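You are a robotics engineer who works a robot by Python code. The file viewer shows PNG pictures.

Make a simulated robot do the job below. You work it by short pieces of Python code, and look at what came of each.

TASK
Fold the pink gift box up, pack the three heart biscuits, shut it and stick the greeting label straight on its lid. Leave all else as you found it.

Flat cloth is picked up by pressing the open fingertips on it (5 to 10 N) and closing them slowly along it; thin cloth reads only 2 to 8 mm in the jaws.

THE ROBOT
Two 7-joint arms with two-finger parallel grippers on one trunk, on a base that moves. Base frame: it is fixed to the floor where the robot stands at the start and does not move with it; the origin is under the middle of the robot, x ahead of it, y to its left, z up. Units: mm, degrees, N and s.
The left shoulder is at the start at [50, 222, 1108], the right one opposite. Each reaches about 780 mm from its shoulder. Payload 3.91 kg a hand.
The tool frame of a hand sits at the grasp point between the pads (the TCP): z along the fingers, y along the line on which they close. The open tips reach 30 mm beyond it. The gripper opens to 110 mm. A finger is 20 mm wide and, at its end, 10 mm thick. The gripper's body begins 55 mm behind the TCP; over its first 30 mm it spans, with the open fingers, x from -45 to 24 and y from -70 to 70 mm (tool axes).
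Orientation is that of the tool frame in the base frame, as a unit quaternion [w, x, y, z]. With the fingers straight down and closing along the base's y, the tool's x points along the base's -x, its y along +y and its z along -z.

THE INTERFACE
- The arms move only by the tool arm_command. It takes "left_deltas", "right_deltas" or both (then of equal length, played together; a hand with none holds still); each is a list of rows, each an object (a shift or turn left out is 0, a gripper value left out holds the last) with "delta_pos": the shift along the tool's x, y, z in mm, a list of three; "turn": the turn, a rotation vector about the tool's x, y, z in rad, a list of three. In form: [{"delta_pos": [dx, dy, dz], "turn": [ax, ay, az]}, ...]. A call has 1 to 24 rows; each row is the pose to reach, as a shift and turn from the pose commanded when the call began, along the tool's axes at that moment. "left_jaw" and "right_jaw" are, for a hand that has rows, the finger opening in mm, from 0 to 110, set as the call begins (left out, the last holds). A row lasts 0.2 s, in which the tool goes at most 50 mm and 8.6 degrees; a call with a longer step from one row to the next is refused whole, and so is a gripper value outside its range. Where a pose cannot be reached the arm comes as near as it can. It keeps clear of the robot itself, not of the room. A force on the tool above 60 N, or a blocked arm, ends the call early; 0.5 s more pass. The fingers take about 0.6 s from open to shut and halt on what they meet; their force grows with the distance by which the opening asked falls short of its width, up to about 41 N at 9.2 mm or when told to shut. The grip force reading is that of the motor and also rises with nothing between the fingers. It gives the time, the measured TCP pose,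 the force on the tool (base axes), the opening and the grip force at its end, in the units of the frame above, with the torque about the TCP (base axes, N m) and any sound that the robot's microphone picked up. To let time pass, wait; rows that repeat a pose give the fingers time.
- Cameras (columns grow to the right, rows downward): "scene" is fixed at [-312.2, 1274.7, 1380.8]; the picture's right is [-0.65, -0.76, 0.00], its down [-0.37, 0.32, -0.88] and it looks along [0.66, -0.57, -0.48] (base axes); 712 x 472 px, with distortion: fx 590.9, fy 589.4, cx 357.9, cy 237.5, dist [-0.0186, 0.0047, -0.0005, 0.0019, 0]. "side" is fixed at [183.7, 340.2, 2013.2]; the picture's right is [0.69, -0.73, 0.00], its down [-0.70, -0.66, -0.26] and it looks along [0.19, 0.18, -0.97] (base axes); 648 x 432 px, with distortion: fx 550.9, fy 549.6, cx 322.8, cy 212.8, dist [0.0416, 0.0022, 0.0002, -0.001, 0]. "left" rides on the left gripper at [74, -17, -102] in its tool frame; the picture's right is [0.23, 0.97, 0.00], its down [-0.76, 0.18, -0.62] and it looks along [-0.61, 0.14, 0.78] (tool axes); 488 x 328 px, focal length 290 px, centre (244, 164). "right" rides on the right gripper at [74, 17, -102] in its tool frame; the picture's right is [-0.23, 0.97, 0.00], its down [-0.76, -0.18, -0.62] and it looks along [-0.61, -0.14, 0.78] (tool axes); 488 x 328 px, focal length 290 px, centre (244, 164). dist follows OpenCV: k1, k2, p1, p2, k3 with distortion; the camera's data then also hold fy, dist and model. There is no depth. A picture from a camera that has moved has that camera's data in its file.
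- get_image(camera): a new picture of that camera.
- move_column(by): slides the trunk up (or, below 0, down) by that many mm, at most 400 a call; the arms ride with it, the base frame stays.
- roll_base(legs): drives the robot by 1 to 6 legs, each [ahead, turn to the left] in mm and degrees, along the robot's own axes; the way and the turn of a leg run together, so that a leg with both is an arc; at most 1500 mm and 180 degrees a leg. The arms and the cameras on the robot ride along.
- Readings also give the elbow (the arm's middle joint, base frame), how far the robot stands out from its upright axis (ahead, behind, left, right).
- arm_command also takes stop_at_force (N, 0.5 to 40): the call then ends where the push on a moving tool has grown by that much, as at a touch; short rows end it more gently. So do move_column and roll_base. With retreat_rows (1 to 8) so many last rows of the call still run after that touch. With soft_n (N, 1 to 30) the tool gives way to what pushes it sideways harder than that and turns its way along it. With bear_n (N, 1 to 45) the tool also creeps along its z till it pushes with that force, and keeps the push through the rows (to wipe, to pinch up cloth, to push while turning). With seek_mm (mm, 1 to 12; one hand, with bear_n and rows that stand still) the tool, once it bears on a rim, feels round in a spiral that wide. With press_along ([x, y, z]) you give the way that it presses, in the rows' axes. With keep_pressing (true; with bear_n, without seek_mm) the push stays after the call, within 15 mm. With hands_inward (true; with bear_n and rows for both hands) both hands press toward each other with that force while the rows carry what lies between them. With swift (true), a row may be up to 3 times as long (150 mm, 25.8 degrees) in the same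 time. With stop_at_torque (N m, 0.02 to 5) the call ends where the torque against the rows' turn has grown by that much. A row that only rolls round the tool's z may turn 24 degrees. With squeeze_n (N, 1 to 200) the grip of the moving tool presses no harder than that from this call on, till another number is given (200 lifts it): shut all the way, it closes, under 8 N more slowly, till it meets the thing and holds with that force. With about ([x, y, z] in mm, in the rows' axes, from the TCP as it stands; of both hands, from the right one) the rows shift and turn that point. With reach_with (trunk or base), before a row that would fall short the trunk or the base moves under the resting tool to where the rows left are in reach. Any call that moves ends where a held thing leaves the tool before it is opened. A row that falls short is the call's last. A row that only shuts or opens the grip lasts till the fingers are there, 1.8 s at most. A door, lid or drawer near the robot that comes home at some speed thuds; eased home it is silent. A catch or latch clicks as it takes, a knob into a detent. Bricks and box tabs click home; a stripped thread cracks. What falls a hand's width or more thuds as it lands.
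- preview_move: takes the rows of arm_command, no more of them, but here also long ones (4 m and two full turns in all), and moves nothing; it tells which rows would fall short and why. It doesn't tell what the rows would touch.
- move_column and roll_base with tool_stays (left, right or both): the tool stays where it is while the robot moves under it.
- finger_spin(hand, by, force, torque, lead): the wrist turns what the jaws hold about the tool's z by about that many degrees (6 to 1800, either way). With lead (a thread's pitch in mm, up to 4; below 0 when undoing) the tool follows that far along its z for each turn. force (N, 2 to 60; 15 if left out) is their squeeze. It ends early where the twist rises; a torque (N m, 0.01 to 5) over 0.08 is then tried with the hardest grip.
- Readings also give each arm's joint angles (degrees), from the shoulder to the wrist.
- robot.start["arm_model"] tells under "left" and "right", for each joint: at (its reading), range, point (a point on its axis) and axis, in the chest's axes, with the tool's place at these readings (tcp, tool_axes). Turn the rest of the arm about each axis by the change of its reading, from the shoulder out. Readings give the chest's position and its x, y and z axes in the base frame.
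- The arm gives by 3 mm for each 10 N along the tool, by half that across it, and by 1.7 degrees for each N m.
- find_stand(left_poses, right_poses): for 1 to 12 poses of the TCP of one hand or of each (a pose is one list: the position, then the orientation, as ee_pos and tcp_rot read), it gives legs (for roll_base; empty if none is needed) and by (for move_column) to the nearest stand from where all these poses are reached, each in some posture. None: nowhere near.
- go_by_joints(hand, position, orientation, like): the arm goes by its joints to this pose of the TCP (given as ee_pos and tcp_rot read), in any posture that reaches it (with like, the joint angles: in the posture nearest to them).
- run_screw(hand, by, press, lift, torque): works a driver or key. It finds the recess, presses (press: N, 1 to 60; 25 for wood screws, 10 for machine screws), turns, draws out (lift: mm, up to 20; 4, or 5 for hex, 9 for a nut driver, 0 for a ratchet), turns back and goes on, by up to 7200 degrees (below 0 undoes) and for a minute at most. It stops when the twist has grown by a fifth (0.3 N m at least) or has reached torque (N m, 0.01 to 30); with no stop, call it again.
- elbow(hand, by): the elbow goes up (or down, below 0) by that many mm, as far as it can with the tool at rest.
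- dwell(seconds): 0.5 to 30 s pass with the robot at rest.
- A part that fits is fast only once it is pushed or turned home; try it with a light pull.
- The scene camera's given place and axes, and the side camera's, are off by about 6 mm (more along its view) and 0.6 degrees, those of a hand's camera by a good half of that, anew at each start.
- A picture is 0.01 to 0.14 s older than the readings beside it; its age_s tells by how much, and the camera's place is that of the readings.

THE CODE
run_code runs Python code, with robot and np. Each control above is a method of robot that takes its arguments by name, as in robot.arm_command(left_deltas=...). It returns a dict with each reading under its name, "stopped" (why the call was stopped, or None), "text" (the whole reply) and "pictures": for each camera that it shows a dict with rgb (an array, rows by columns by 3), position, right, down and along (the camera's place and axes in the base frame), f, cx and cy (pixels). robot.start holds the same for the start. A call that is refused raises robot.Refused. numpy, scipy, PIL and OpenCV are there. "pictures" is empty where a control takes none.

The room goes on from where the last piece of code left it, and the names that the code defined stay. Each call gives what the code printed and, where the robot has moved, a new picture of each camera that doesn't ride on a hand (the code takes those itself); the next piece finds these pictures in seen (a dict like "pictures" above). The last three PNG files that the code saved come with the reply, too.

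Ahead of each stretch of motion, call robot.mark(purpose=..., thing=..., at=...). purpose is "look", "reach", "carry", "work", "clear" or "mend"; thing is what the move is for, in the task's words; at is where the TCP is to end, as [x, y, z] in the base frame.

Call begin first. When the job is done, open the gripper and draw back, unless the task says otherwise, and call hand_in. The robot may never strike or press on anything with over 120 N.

Request:
begin()

```text
The code runs in /workdir/runs/start0.
time: 0.0
left_ee_pos: [380.1, 430.2, 1142.9]
left_tcp_rot: [0.0, 0.0, 1.0, 0.0]
left_ft_force: [0.0, 1.0, 0.8]
left_torque: [0.0, 0.02, 0.03]
left_grip_width: 110.0
left_gripper_force: 0.1
left_joint angles: [-8.8, 126.4, 18.2, 87.7, 125.9, -97.2, 8.9]
left_elbow: [95.7, 458.3, 1283.7]
right_ee_pos: [278.3, 22.8, 1153.7]
right_tcp_rot: [0.0, 0.0, 1.0, 0.0]
right_ft_force: [-0.1, -0.1, -0.3]
right_torque: [0.03, -0.01, -0.04]
right_grip_width: 110.1
right_gripper_force: 0.1
right_joint angles: [111.8, 6.3, -64.1, 99.3, -62.0, 112.1, -76.4]
right_elbow: [322.2, -237.9, 1226.2]
trunk travel left (down, up): [-350.0, 132.0]
robot x, y, heading: [0.4, 0.3, -0.1]
stands out: [425.0, 293.0, 525.0, 296.0]
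chest position: [-0.7, 0.1, 1108.7]
chest axes: [[1.0, 0.0, 0.0], [0.0, 1.0, 0.0], [0.0, 0.0, 1.0]]
at 0 s; pictures: scene, side
```

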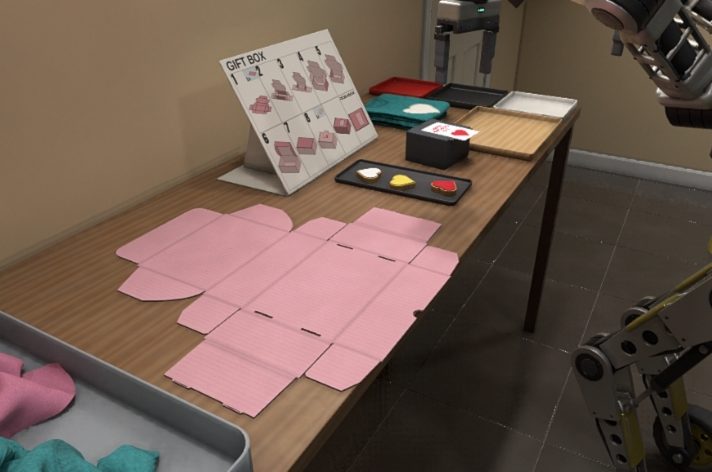

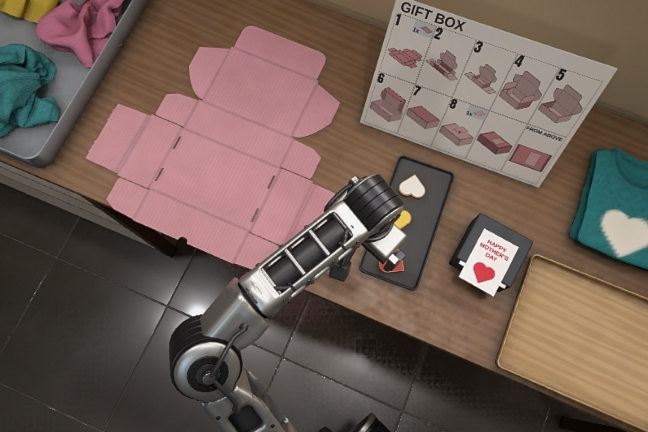

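```python
from PIL import Image
import cv2, os, json
print(robot.start.keys())
print(robot.start['arm_model'])
P={}
for c in ['scene','side','left','right']:
    r=robot.get_image(camera=c)
    p=r['pictures'][c]; P[c]=p
    print(c,{k:v for k,v in p.items() if k!='rgb'})
def save(p,name,box=None,s=2):
    im=Image.fromarray(p['rgb'] if isinstance(p,dict) else p)
    if box: im=im.crop(box)
    im=im.resize((int(im.width*s),int(im.height*s)),Image.LANCZOS); im.save(name)
save(P['side'],'card.png',(350,0,630,200),5)
save(P['left'],'l.png',None,2)
save(P['right'],'r.png',None,2)
```

```text
dict_keys(['stopped', 'text', 'time', 'left_ee_pos', 'left_tcp_rot', 'left_ft_force', 'left_torque', 'left_grip_width', 'left_gripper_force', 'left_joint angles', 'left_elbow', 'right_ee_pos', 'right_tcp_rot', 'right_ft_force', 'right_torque', 'right_grip_width', 'right_gripper_force', 'right_joint angles', 'right_elbow', 'trunk travel left (down, up)', 'robot x, y, heading', 'stands out', 'chest position', 'chest axes', 'pictures', 'arm_model'])
{'left': {'at': [-8.82, 126.43, 18.21, 87.69, 125.91, -97.23, 8.94], 'range': [[-66.0, 170.0], [-23.0, 147.0], [-147.0, 147.0], [2.0, 144.0], [-164.0, 164.0], [-115.0, 115.0], [-172.0, 172.0]], 'point': [[50.0, 157.8, 0.0], [50.0, 222.2, 0.0], [58.1, 294.1, 52.4], [96.6, 458.0, 176.7], [188.0, 460.1, 200.0], [379.9, 430.1, 224.8], [380.0, 430.2, 169.8]], 'axis': [[0.0, -1.0, 0.0], [0.9882, 0.0, -0.1533], [-0.091, -0.8046, -0.5868], [0.1918, 0.564, -0.8032], [-0.9801, 0.153, -0.1265], [-0.1542, -0.988, -0.0004], [-0.0008, -0.0003, 1.0]], 'slides': [False, False, False, False, False, False, False], 'tcp': [380.1, 430.2, 34.8], 'tool_axes': [[-1.0, -0.0011, -0.0008], [-0.0011, 1.0, 0.0003], [0.0008, 0.0003, -1.0]]}, 'right': {'at': [111.83, 6.3,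 -64.15, 99.33, -61.99, 112.08, -76.38], 'range': [[-66.0, 170.0], [-23.0, 147.0], [-147.0, 147.0], [2.0, 144.0], [-164.0, 164.0], [-115.0, 115.0], [-172.0, 172.0]], 'point': [[50.0, -157.8, 0.0], [50.0, -222.2, 0.0], [132.4, -232.0, 33.0], [323.2, -237.0, 118.8], [321.0, -153.3, 162.2], [278.0, 23.1, 235.8], [278.1, 23.1, 180.8]], 'axis': [[0.0, -1.0, 0.0], [0.3719, 0.0, -0.9283], [0.9227, -0.1097, 0.3696], [-0.3791, -0.4334, 0.8176], [-0.2191, 0.9004, 0.3757], [-0.9718, -0.236, -0.0012], [0.0013, 0.0, -1.0]], 'slides': [False, False, False, False, False, False, False], 'tcp': [278.3, 23.1, 45.8], 'tool_axes': [[-1.0, -0.0005, -0.0013], [-0.0005, 1.0, 0.0], [0.0013, 0.0, -1.0]]}}
scene {'position': array([-312.2, 1274.7, 1380.8]), 'right': array([-0.6516, -0.7586,  0.    ]), 'down': array([-0.3671,  0.3153, -0.8751]), 'along': array([ 0.6638, -0.5702, -0.4839]), 'f': 590.9, 'cx': 357.9, 'cy': 237.5, 'fy': 589.4, 'dist': array([-0.0186,  0.0047, -0.0005,  0.0019,  0.    ]), 'model': 'radial', 'age_s': 0.12}
side {'position': array([ 183.7,  340.2, 2013.2]), 'right': array([ 0.6865, -0.7271,  0.    ]), 'down': array([-0.7019, -0.6627, -0.2611]), 'along': array([ 0.1898,  0.1792, -0.9653]), 'f': 550.9, 'cx': 322.8, 'cy': 212.8, 'fy': 549.6, 'dist': array([ 0.0416,  0.0022,  0.0002, -0.001 ,  0.    ]), 'model': 'radial', 'age_s': 0.063}
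left {'position': array([ 307.3,  413.2, 1245.1]), 'right': array([-0.2273,  0.9738, -0.0026]), 'down': array([0.7607, 0.1792, 0.6239]), 'along': array([ 0.608 ,  0.1398, -0.7815]), 'f': 290.3, 'cx': 244.0, 'cy': 164.0, 'age_s': 0.023}
right {'position': array([ 205.4,   39.2, 1256.3]), 'right': array([2.256e-01, 9.742e-01, 7.000e-04]), 'down': array([ 0.7611, -0.1767,  0.6242]), 'along': array([ 0.6082, -0.1403, -0.7813]), 'f': 290.3, 'cx': 244.0, 'cy': 164.0, 'age_s': 0.044}
at 0 s; pictures: card.png, l.png, r.png
```

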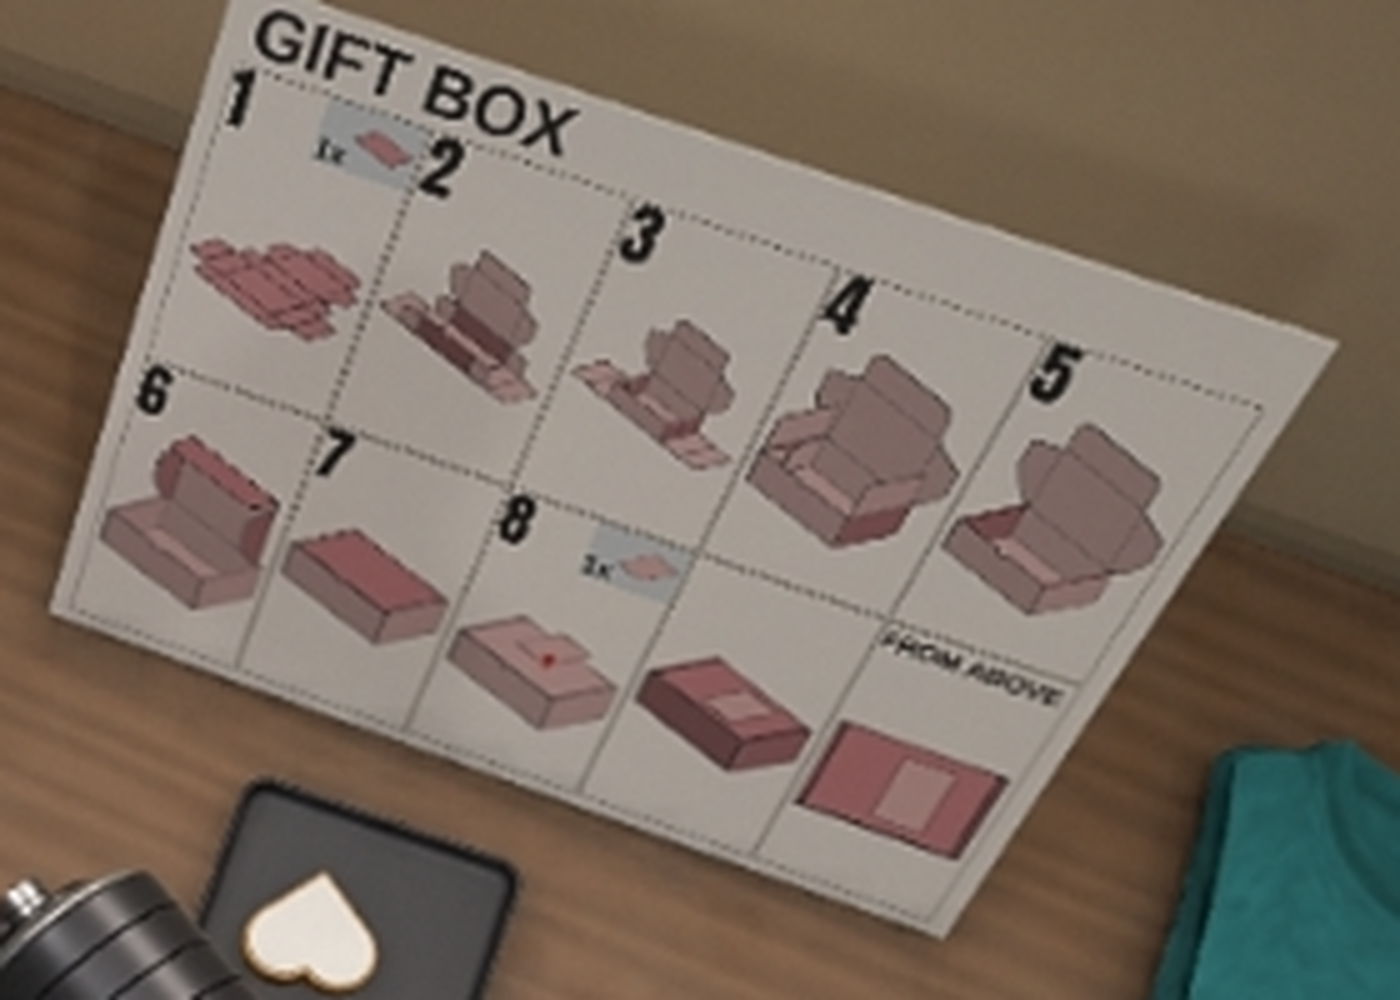

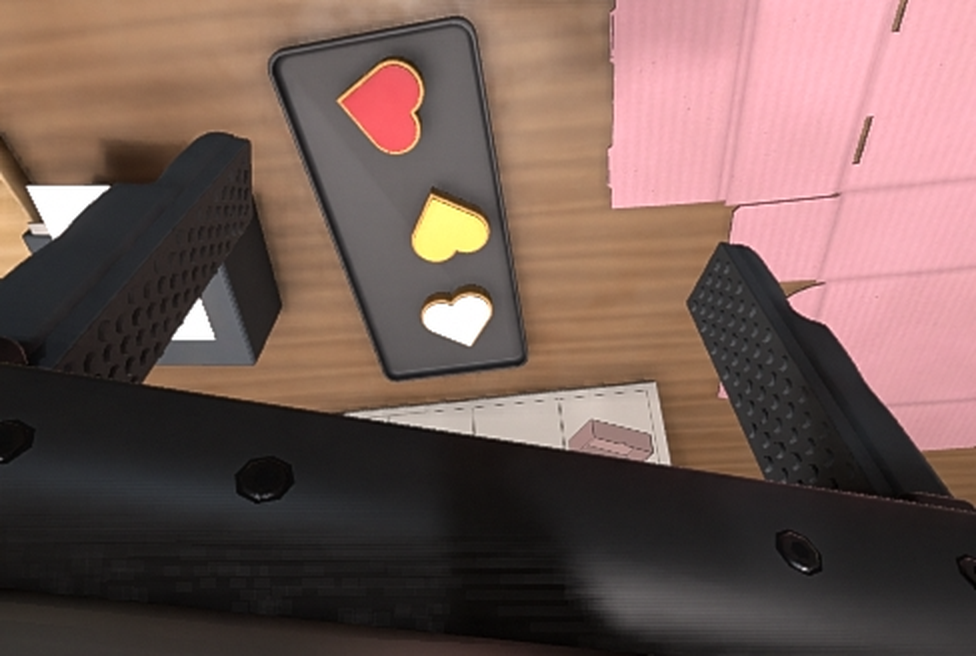

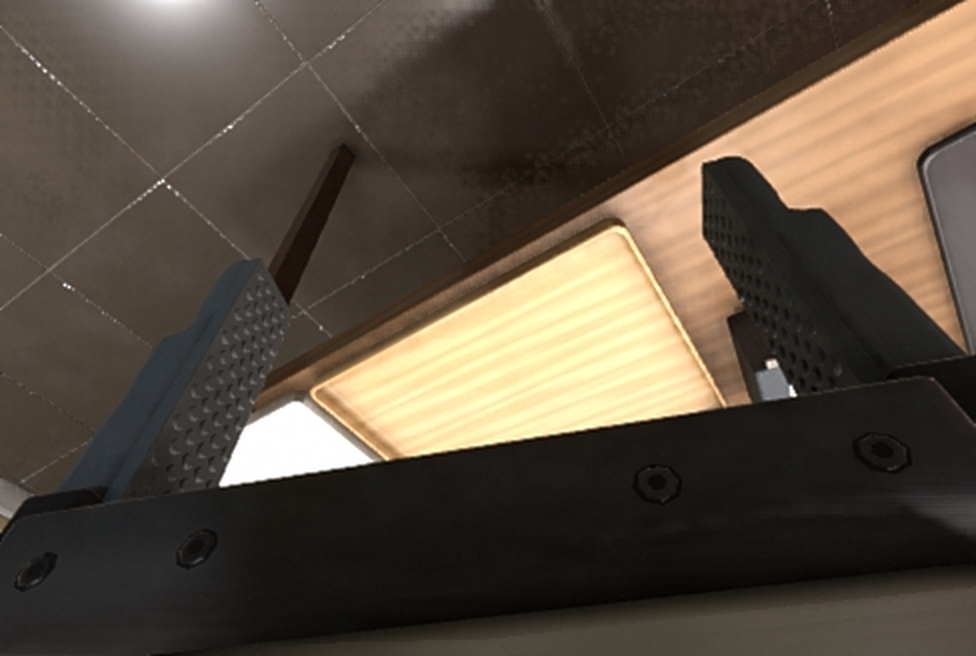

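```python
def avg_img(cam,n=6):
    ims=[];p=None
    for i in range(n):
        p=robot.get_image(camera=cam)['pictures'][cam]; ims.append(p['rgb'].astype(float))
    p=dict(p); p['rgb']=np.clip(np.mean(ims,0),0,255).astype(np.uint8); return p
P['side']=avg_img('side'); P['scene']=avg_img('scene'); P['left']=avg_img('left')
P0=dict(P)
def grid(p,name,box,s=4,step=10):
    im=Image.fromarray(p['rgb']).crop(box); im=im.resize((im.width*s,im.height*s),Image.LANCZOS)
    a=np.array(im)
    for x in range((box[0]//step+1)*step,box[2],step):
        X=int((x-box[0]+0.5)*s)
        cv2.line(a,(X,0),(X,8),(255,255,0),1)
        if x%(step*2)==0: cv2.putText(a,str(x),(X-12,20),0,0.4,(255,255,0),1)
    for y in range((box[1]//step+1)*step,box[3],step):
        Y=int((y-box[1]+0.5)*s)
        cv2.line(a,(0,Y),(8,Y),(255,255,0),1)
        if y%(step*2)==0: cv2.putText(a,str(y),(10,Y+4),0,0.4,(255,255,0),1)
    Image.fromarray(a).save(name)
save(P['side'],'a.png',(70,10,370,290),5)
save(P['scene'],'b.png',(100,190,480,430),4)
save(P['scene'],'c.png',(200,20,400,200),7)
```

```text
at 0 s; pictures: a.png, b.png, c.png
```

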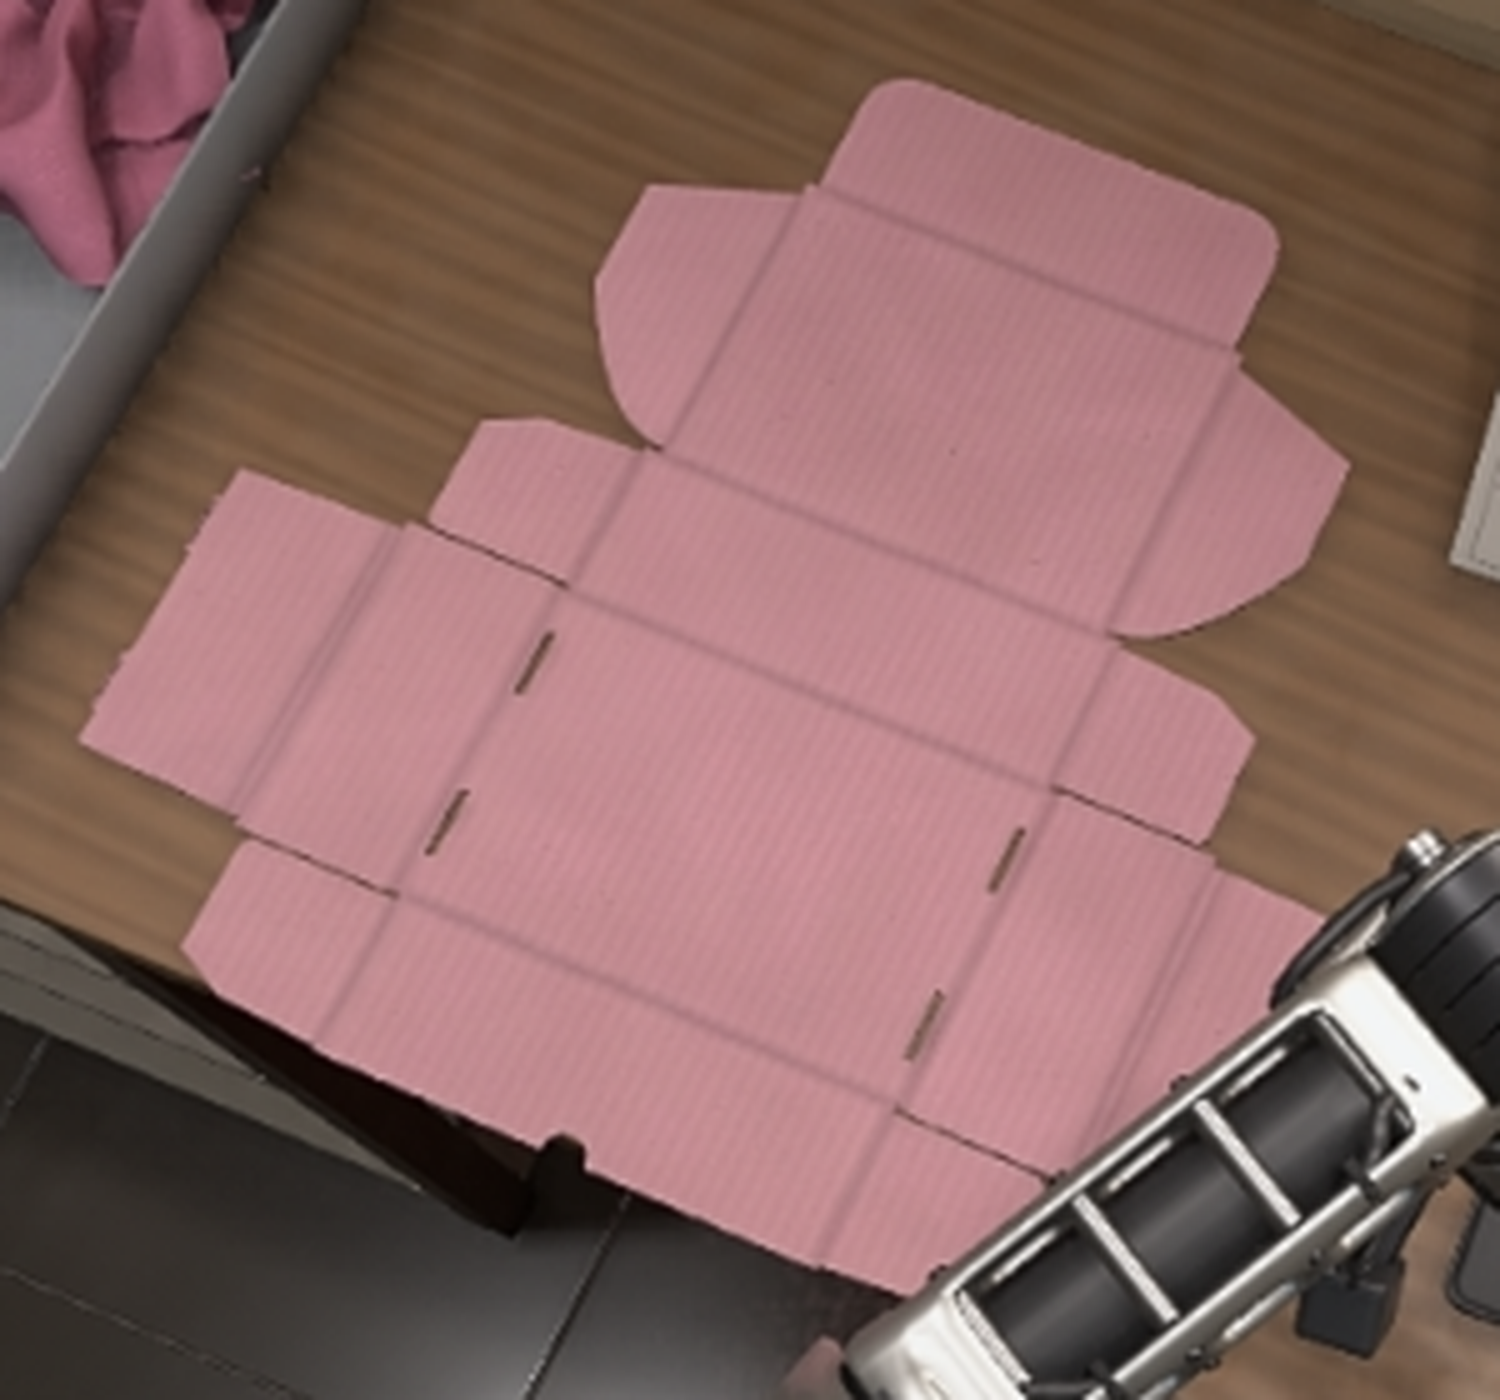

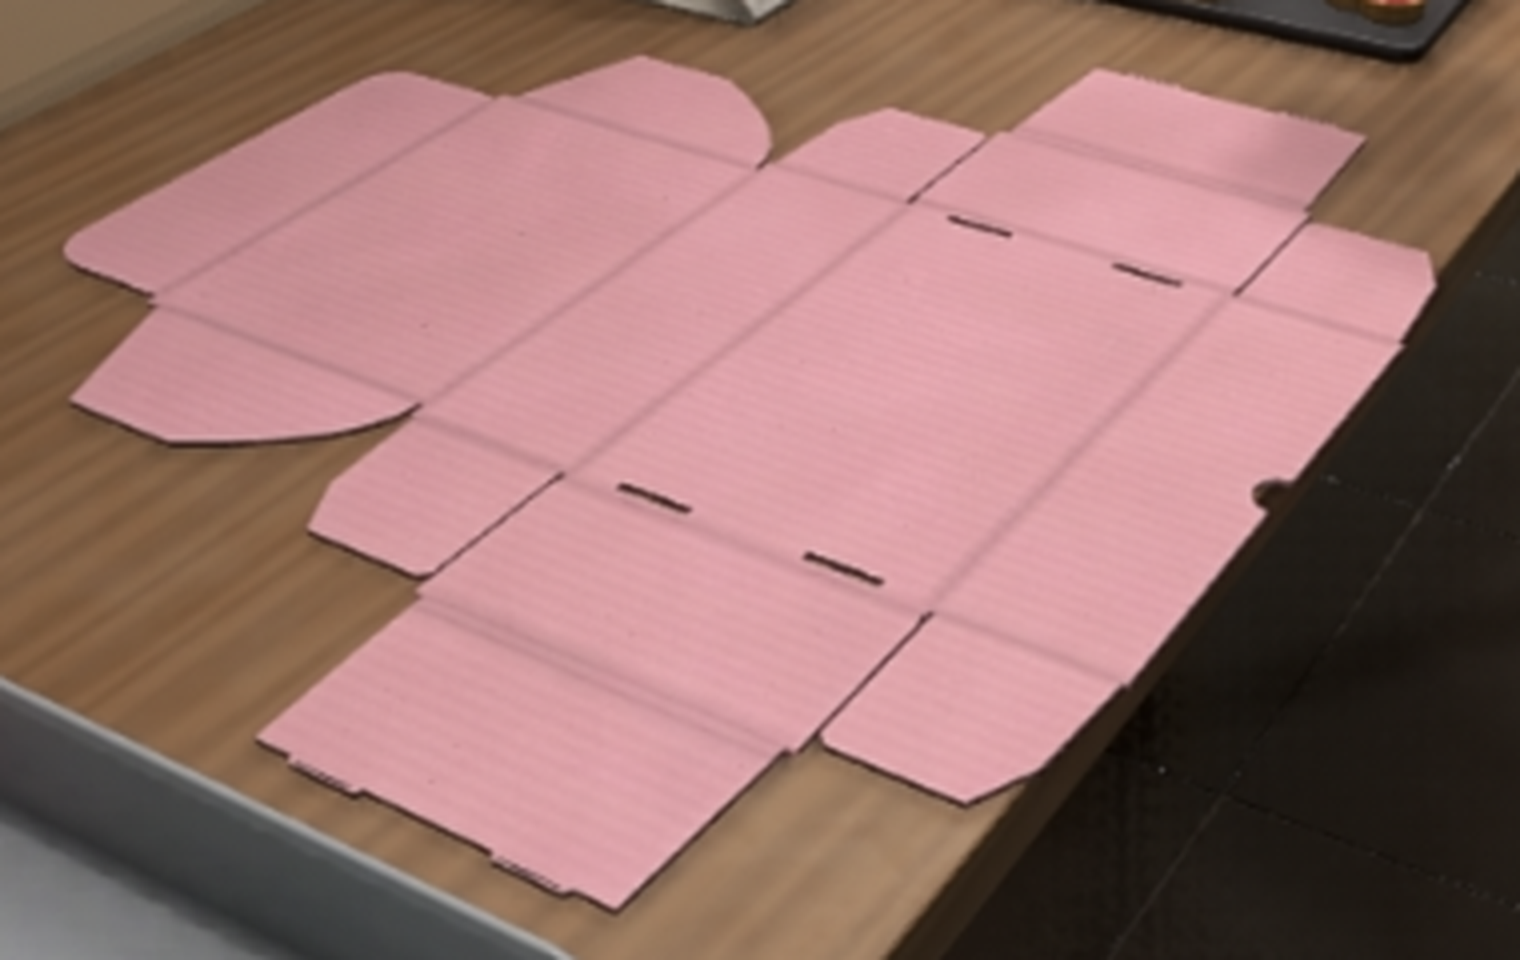

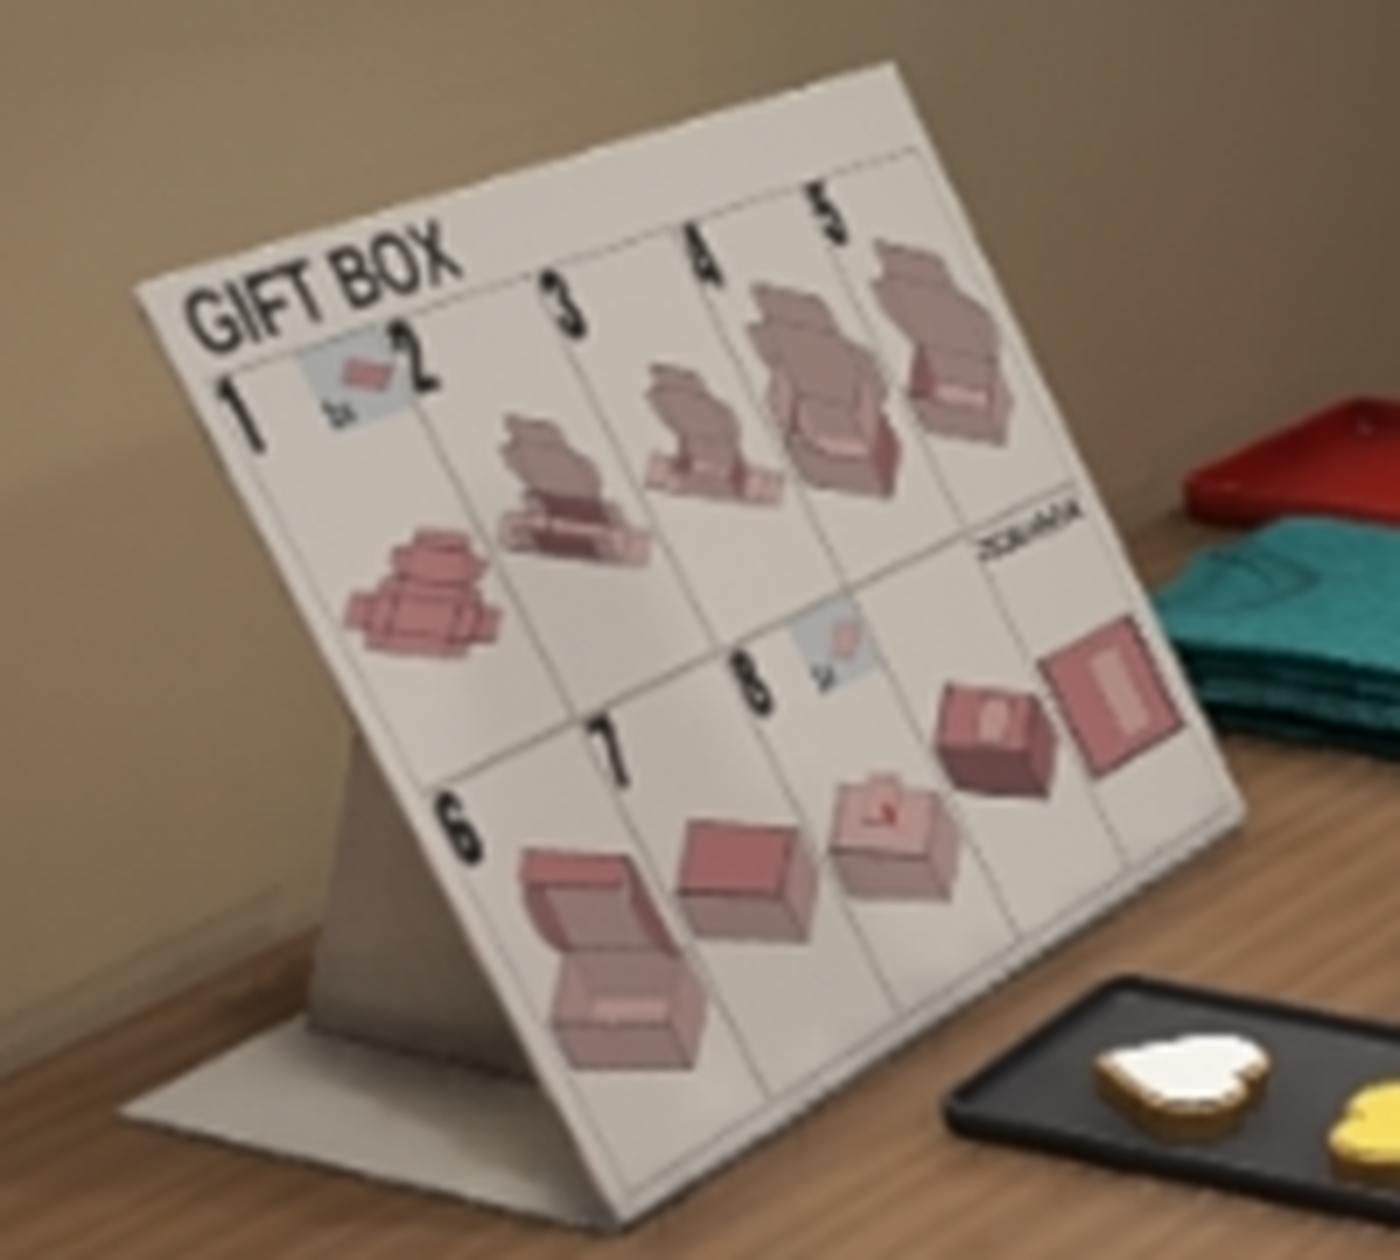

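```python
np.set_printoptions(precision=1,suppress=True,linewidth=150)
def Kof(p): return np.array([[p['f'],0,p['cx']],[0,p.get('fy',p['f']),p['cy']],[0,0,1.]])
def Rof(p):
    R=np.array([p['right'],p['down'],p['along']],float); u,s,vt=np.linalg.svd(R); return u@vt
def ray(p,u,v):
    d=np.array(p.get('dist',np.zeros(5)),float)
    x=cv2.undistortPoints(np.array([[[u,v]]],float),Kof(p),d)[0,0]
    r=Rof(p).T@np.array([x[0],x[1],1]); return np.array(p['position'],float),r/np.linalg.norm(r)
def proj(p,X):
    X=np.atleast_2d(np.array(X,float)); c=(X-p['position'])@Rof(p).T
    d=np.array(p.get('dist',np.zeros(5)),float)
    return cv2.projectPoints(c,np.zeros(3),np.zeros(3),Kof(p),d)[0][:,0]
def onz(p,u,v,z):
    o,r=ray(p,u,v); return o+r*(z-o[2])/r[2]
def tri(obs):
    A=np.zeros((3,3));b=np.zeros(3);rs=[]
    for p,u,v in obs:
        o,r=ray(p,u,v);M=np.eye(3)-np.outer(r,r);A+=M;b+=M@o;rs.append((o,M))
    X=np.linalg.solve(A,b); return X,[np.linalg.norm(M@(X-o)) for o,M in rs]
sd=lambda x,y:(70+x/5-0.5,10+y/5-0.5)
sc=lambda x,y:(100+x/4-0.5,190+y/4-0.5)
lf=lambda x,y:(x/2-0.5,y/2-0.5)
pts={
'baseFL':((398,895),(932,614)),
'baseBL':((570,587),(564,474)),
'baseBR':((1055,789),(910,202)),
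'baseFR':((896,1109),(1236,294)),
'inL_F':((79,739),(616,908)),
'inL_B':((241,468),(257,739)),
'outL_B':((409,522),(417,592)),
'outL_F':((236,823),(797,752)),
'frontL':((315,1046),(1127,687)),
'frontR':((820,1269),(1404,345)),
'earFL':((181,946),(966,802)),
'earBL':((483,423),(308,527)),
'earBR':((1256,739),(890,108)),
'wingL':((648,185),(70,401)),
'wingL2':((595,283),(170,442)),
'wingR':((1351,466),(643,56)),
'wingR2':((1307,561),(724,79)),
'lidFL':((807,184),(150,298)),
'lidFR':((1243,355),(499,96)),
'lidBL':((662,449),(420,405)),
'lidBR':((1109,634),(760,166)),
'slotLF':((447,822),(844,568)),
'slotLB':((535,662),(655,498)),
'slotRB':((1007,860),(980,226)),
'slotRF':((925,1025),(1148,275)),
'outR_B':((1215,857),(998,132)),
}
T={}
for k,(a,b) in pts.items():
    X,e=tri([(P['side'],*sd(*a)),(P['scene'],*sc(*b))]);T[k]=X
    print(k,X,np.array(e))
```

```text
baseFL [195.6 876.1 853.6] [7.2 7.2]
baseBL [347.9 930.6 854.5] [8.5 8.5]
baseBR [429.6 701.8 854.7] [8. 8.]
baseFR [277.  647.  855.6] [6.6 6.6]
inL_F [ 148.2 1032.9  854.3] [7.8 7.8]
inL_B [ 284.8 1082.3  854.8] [8.6 8.6]
outL_B [ 319.3 1006.9  855. ] [8.5 8.5]
outL_F [169.2 952.6 853.8] [7.2 7.2]
frontL [124.8 850.1 853. ] [6.5 6.5]
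frontR [205.9 620.6 853.8] [6.4 6.4]
earFL [115.7 926.1 854.6] [7.2 7.2]
earBL [ 376.3 1019.6  856.2] [9.4 9.4]
earBR [508.1 652.7 856.1] [8. 8.]
wingL [ 513.2 1054.9  856.3] [9.4 9.4]
wingL2 [ 461.1 1035.8  855.7] [9.6 9.6]
wingR [635.2 713.4 856.5] [8.2 8.2]
wingR2 [587.2 696.  855.8] [8.5 8.5]
lidFL [ 565.  1000.4  857.9] [9.5 9.5]
lidFR [643.5 790.3 854.9] [9.5 9.5]
lidBL [423.7 950.4 855.3] [8.6 8.6]
lidBR [499.  735.9 856.7] [8.1 8.1]
slotLF [233.4 885.4 855.7] [7.7 7.7]
slotLB [311.7 913.9 855.9] [8. 8.]
slotRB [390.7 693.  856. ] [7.6 7.6]
slotRF [312.2 664.9 855.8] [6.9 6.9]
outR_B [455.5 627.7 855.3] [8.2 8.2]
at 0 s; pictures: none, as the robot has not moved
```

```python
save(P['left'],'a.png',(120,0,488,240),4)
save(P['scene'],'b.png',(400,0,620,220),6)
save(P['side'],'c.png',(0,130,330,432),4)
```

```text
at 0 s; pictures: a.png, b.png, c.png
```

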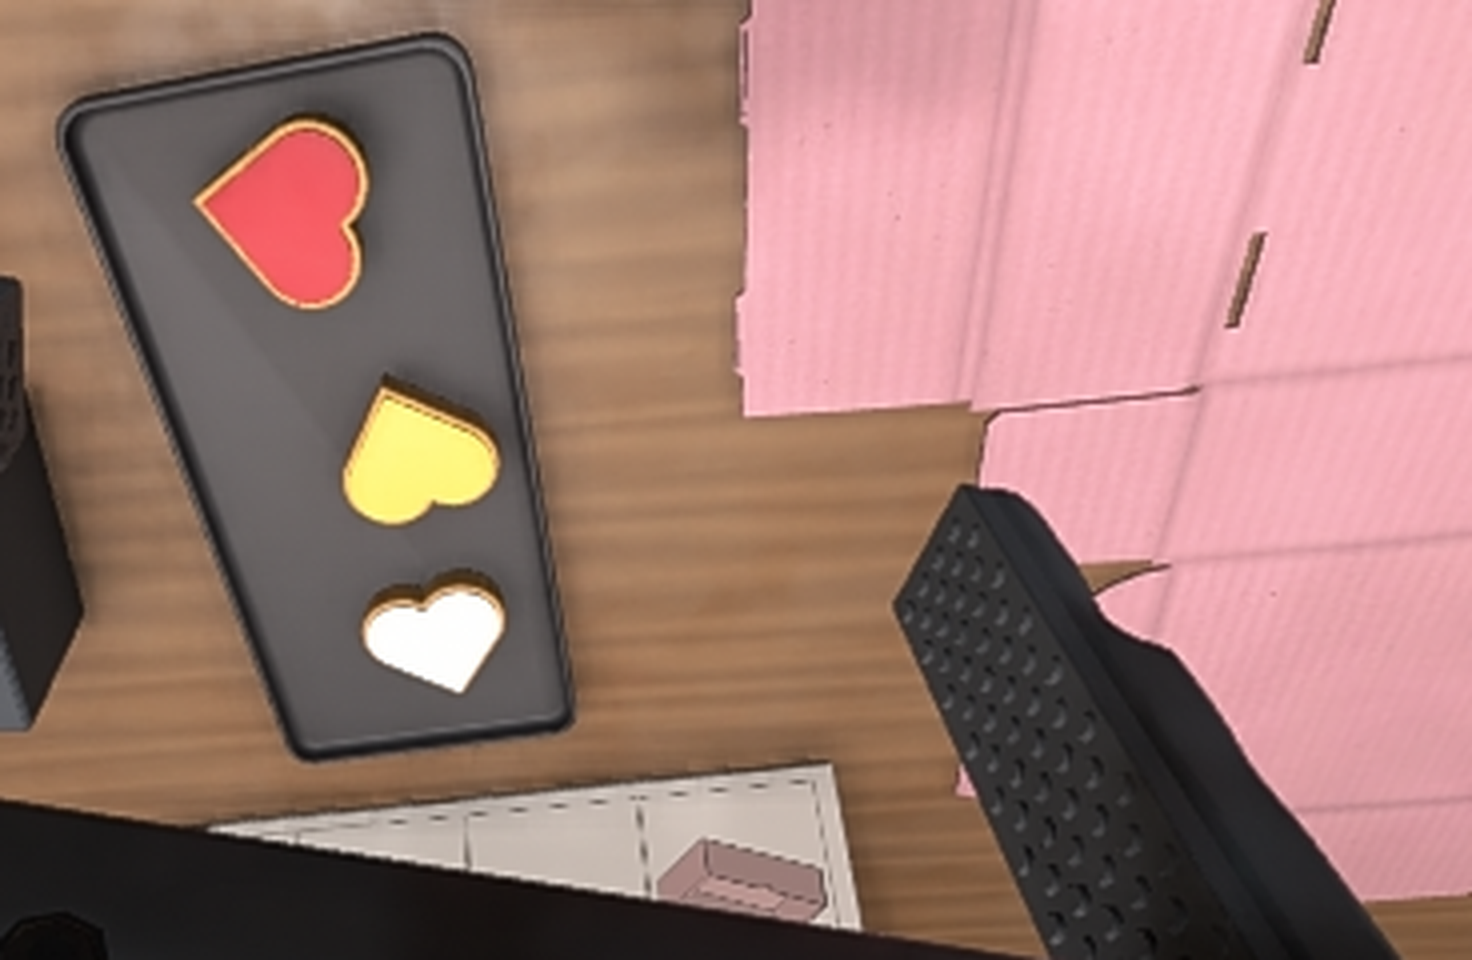

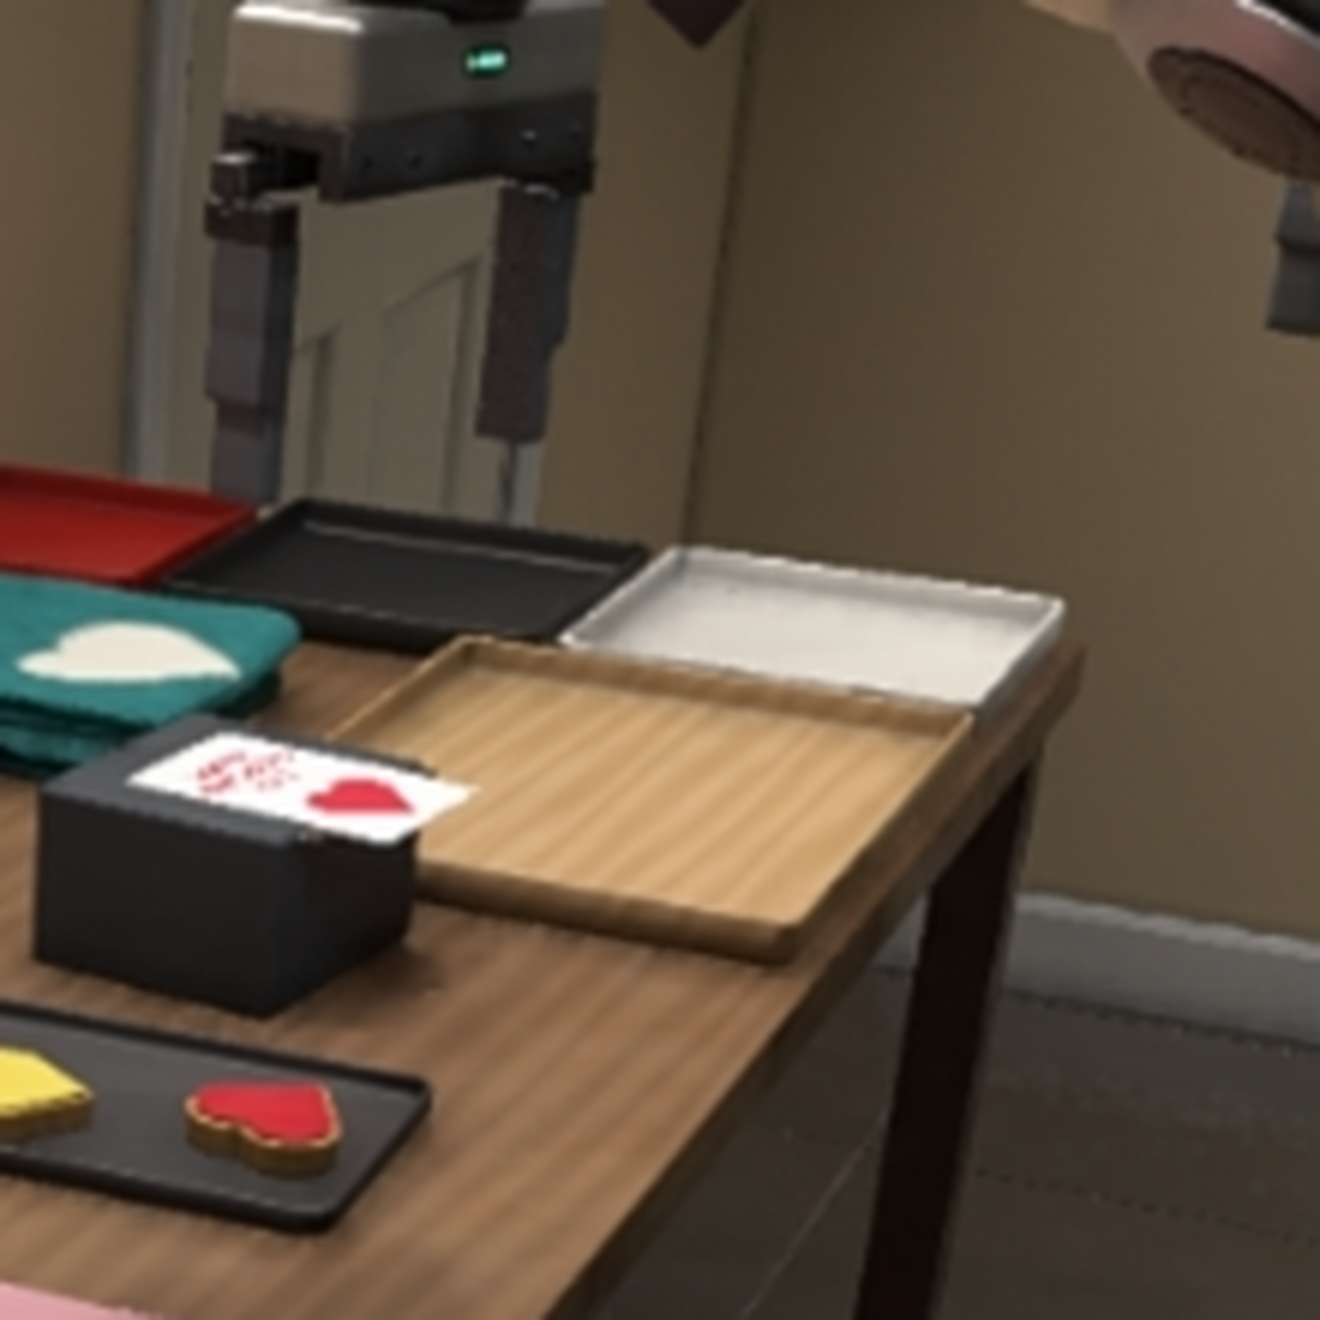

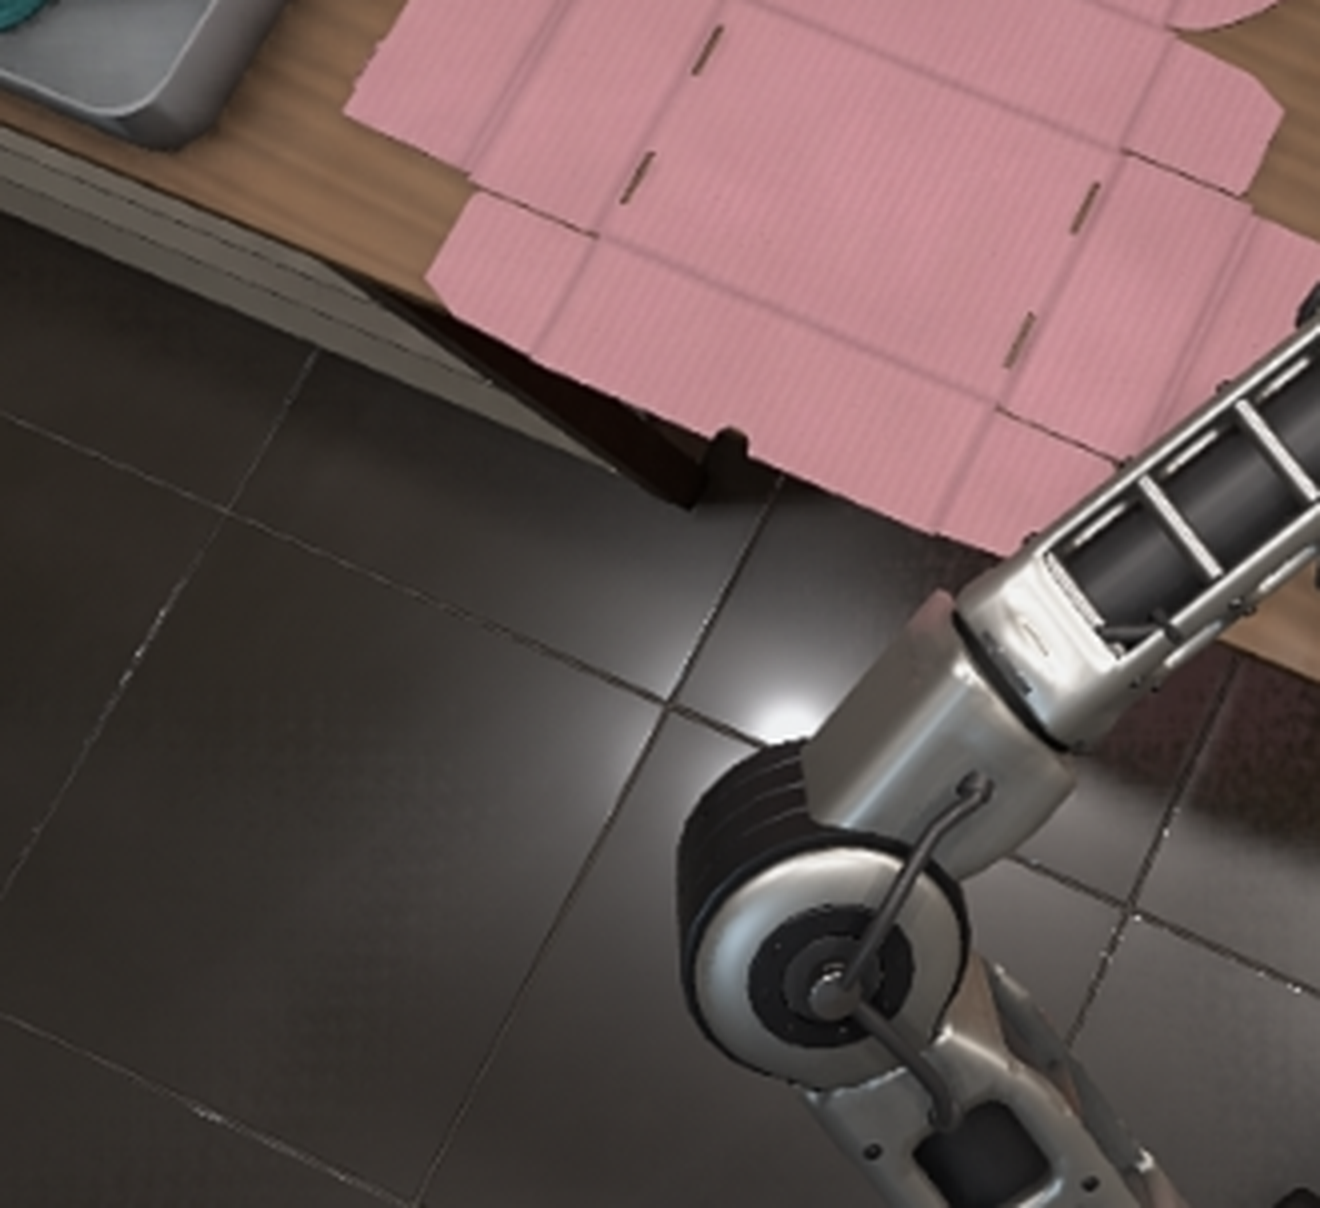

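```python
from scipy.optimize import least_squares
from scipy.spatial.transform import Rotation as Rot
l4=lambda x,y:(120+x/4-0.5,y/4-0.5)
OBS={}
for k,(a,b) in pts.items(): OBS[k]=[('side',*sd(*a)),('scene',*sc(*b))]
OBS['slotRB'].append(('left',*l4(1246,281)))
OBS['baseBR'].append(('left',*l4(1199,389)))
OBS['outR_B'].append(('left',*l4(972,411)))
OBS['lidBR'].append(('left',*l4(1170,566)))
OBS['wingR'].append(('left',*l4(957,795)))
OBS['inR_B']=[('scene',*sc(1095,69)),('left',*l4(744,416))]
OBS['slotRFb']=[('side',*sd(939,992)),('scene',*sc(1115,266)),('left',*l4(1311,63))]
FREE={'cardBL':[('side',*sd(1450,562)),('scene',200+620/7-.5,20+1232/7-.5),('left',*l4(830,762))],
      'whiteTip':[('side',350+325/5-.5,872/5-.5),('left',*l4(461,692))],
      'redTip':[('scene',400+330/6-.5,1083/6-.5),('left',*l4(195,202))],
      'cardTL':[('side',350+232/5-.5,-0.5-1),('scene',200+135/7-.5,20+290/7-.5)],
      'cardTR':[('side',350+1338/5-.5,345/5-.5),('scene',200+893/7-.5,20+62/7-.5)],
      'cardBR':[('side',350+943/5-.5,939/5-.5),('scene',200+1247/7-.5,20+812/7-.5)],
}
del FREE['cardTL']
def corr(p,d):
    q=dict(p); R=Rof(p); 
    q['position']=np.array(p['position'])+R.T@d[:3]
    R2=Rot.from_rotvec(np.radians(d[3:])).as_matrix()@R
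    q['right'],q['down'],q['along']=R2; return q
cams=['side','scene','left']; sig={'side':[5,5,9,.5,.5,.5],'scene':[5,5,9,.5,.5,.5],'left':[2.5,2.5,4,.3,.3,.3]}
ks=list(OBS); fs=list(FREE)
x0=np.concatenate([np.zeros(18),[855]]+[tri([(P0[c],u,v) for c,u,v in OBS[k]])[0][:2] for k in ks]+[tri([(P0[c],u,v) for c,u,v in FREE[k]])[0] for k in fs])
def res(x):
    C={c:corr(P0[c],x[6*i:6*i+6]) for i,c in enumerate(cams)}
    r=[x[6*i:6*i+6]/sig[c] for i,c in enumerate(cams)]
    for j,k in enumerate(ks):
        X=[x[19+2*j],x[20+2*j],x[18]]
        for c,u,v in OBS[k]: r.append((proj(C[c],X)[0]-[u,v])/0.4)
    o=19+2*len(ks)
    for j,k in enumerate(fs):
        for c,u,v in FREE[k]: r.append((proj(C[c],x[o+3*j:o+3*j+3])[0]-[u,v])/0.6)
    return np.concatenate(r)
s=least_squares(res,x0,loss='soft_l1'); x=s.x
print(np.round(x[:18].reshape(3,6),2).tolist(),x[18],np.sqrt(np.mean(s.fun**2)))
cov=np.linalg.inv(s.jac.T@s.jac); print('sd z',np.sqrt(cov[18,18]),np.sqrt(cov[19,19]),np.sqrt(cov[20,20]))
CORR={c:x[6*i:6*i+6] for i,c in enumerate(cams)}
W={k:np.array([x[19+2*j],x[20+2*j],x[18]]) for j,k in enumerate(ks)}
o=19+2*len(ks)
for j,k in enumerate(fs): W[k]=x[o+3*j:o+3*j+3]
O=np.mean([W[k] for k in ['slotLF','slotLB','slotRF','slotRB']],0)
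ey=(W['baseFL']+W['baseBL']-W['baseFR']-W['baseBR']); yaw=np.arctan2(ey[1],ey[0])-np.pi/2
print(O,np.degrees(yaw))
RB=Rot.from_euler('z',yaw).as_matrix()
for k in W: print(k,RB.T@(W[k]-O))
def rectify(p,O,RB,xr,yr,z=0,s=1.0):
    xs=np.arange(xr[1],xr[0],-1/s); ys=np.arange(yr[1],yr[0],-1/s)
    G=np.stack(np.meshgrid(xs,ys,indexing='ij'),-1).reshape(-1,2)
    X=O+np.c_[G,np.full(len(G),z)]@RB.T
    c=(X-p['position'])@Rof(p).T; xn=c[:,0]/c[:,2]; yn=c[:,1]/c[:,2]
    k1,k2,p1,p2,k3=np.array(p.get('dist',np.zeros(5))); r2=xn*xn+yn*yn; f=1+k1*r2+k2*r2*r2
    u=(xn*f+2*p1*xn*yn+p2*(r2+2*xn*xn))*p['f']+p['cx']; v=(yn*f+p1*(r2+2*yn*yn)+2*p2*xn*yn)*p.get('fy',p['f'])+p['cy']
    u[c[:,2]<=0]=-10
    return cv2.remap(p['rgb'],u.reshape(len(xs),-1).astype(np.float32),v.reshape(len(xs),-1).astype(np.float32),cv2.INTER_CUBIC)
def gridlines(a,xr,yr,s,step=100):
    a=a.copy()
    for X in range(int(np.ceil(xr[0]/step))*step,xr[1],step):
        r=int((xr[1]-X)*s); a[r:r+1,::4]=(0,255,255); cv2.putText(a,str(X),(2,r-2),0,0.45,(255,255,0),1)
    for Y in range(int(np.ceil(yr[0]/step))*step,yr[1],step):
        c=int((yr[1]-Y)*s); a[::4,c:c+1]=(0,255,255); cv2.putText(a,str(Y),(c+2,12),0,0.45,(255,255,0),1)
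    return a
xr,yr=(-500,600),(-900,600)
a=rectify(corr(P0['side'],CORR['side']),O,RB,xr,yr); Image.fromarray(gridlines(a,xr,yr,1)).save('a.png')
xr,yr=(-250,450),(-400,400)
a=rectify(corr(P0['scene'],CORR['scene']),O,RB,xr,yr,0,2); Image.fromarray(gridlines(a,xr,yr,2,50)).save('b.png')
print('robot in box frame',RB.T@(np.zeros(3)-O))
```

```text
[[1.16, 0.14, -7.39, -0.36, -0.07, -0.07], [1.84, 1.16, 5.23, -0.08, -0.29, 0.28], [0.74, 0.19, 0.38, -0.04, 0.03, -0.04]] 857.8642720774209 0.46399670657259184
sd z 4.630986344645743 3.462001941149191 4.013733758264102
[313.2 788.1 857.9] 19.631468274937557
baseFL [-81.1 121.8   0. ]
baseBL [ 81.  121.1   0. ]
baseBR [  80.9 -122.2    0. ]
baseFR [ -81. -122.    0.]
inL_F [-72.6 284.6   0. ]
inL_B [ 72.6 284.8   0. ]
outL_B [ 79.9 202.2   0. ]
outL_F [-80.3 202.4   0. ]
frontL [-156.6  121.6    0. ]
frontR [-157.1 -122.     0. ]
earFL [-139.   195.4    0. ]
earBL [138.9 194.6   0. ]
earBR [ 139.1 -195.5    0. ]
wingL [279.7 181.3   0. ]
wingL2 [224.  181.2   0. ]
wingR [ 280.2 -181.9    0. ]
wingR2 [ 228.3 -181.7    0. ]
lidFL [311.3 112.1   0. ]
lidFR [ 313.  -111.7    0. ]
lidBL [159.4 113.7   0. ]
lidBR [ 158.7 -114.     0. ]
slotLF [-41.7 117.    0. ]
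slotLB [ 41.8 117.1   0. ]
slotRB [  41.7 -117.     0. ]
slotRF [ -41.8 -117.1    0. ]
outR_B [  80.6 -201.6    0. ]
inR_B [  73.3 -284.4    0. ]
slotRFb [ -25.7 -116.4    0. ]
cardBL [ 253.5 -242.2   -0.2]
whiteTip [ 181.3 -403.    13.2]
redTip [ -28.9 -458.    17. ]
cardTR [ 415.  -658.6  263.3]
cardBR [ 264.3 -662.7    4.1]
robot in box frame [-559.8 -637.1 -857.9]
at 0 s; pictures: a.png, b.png
```

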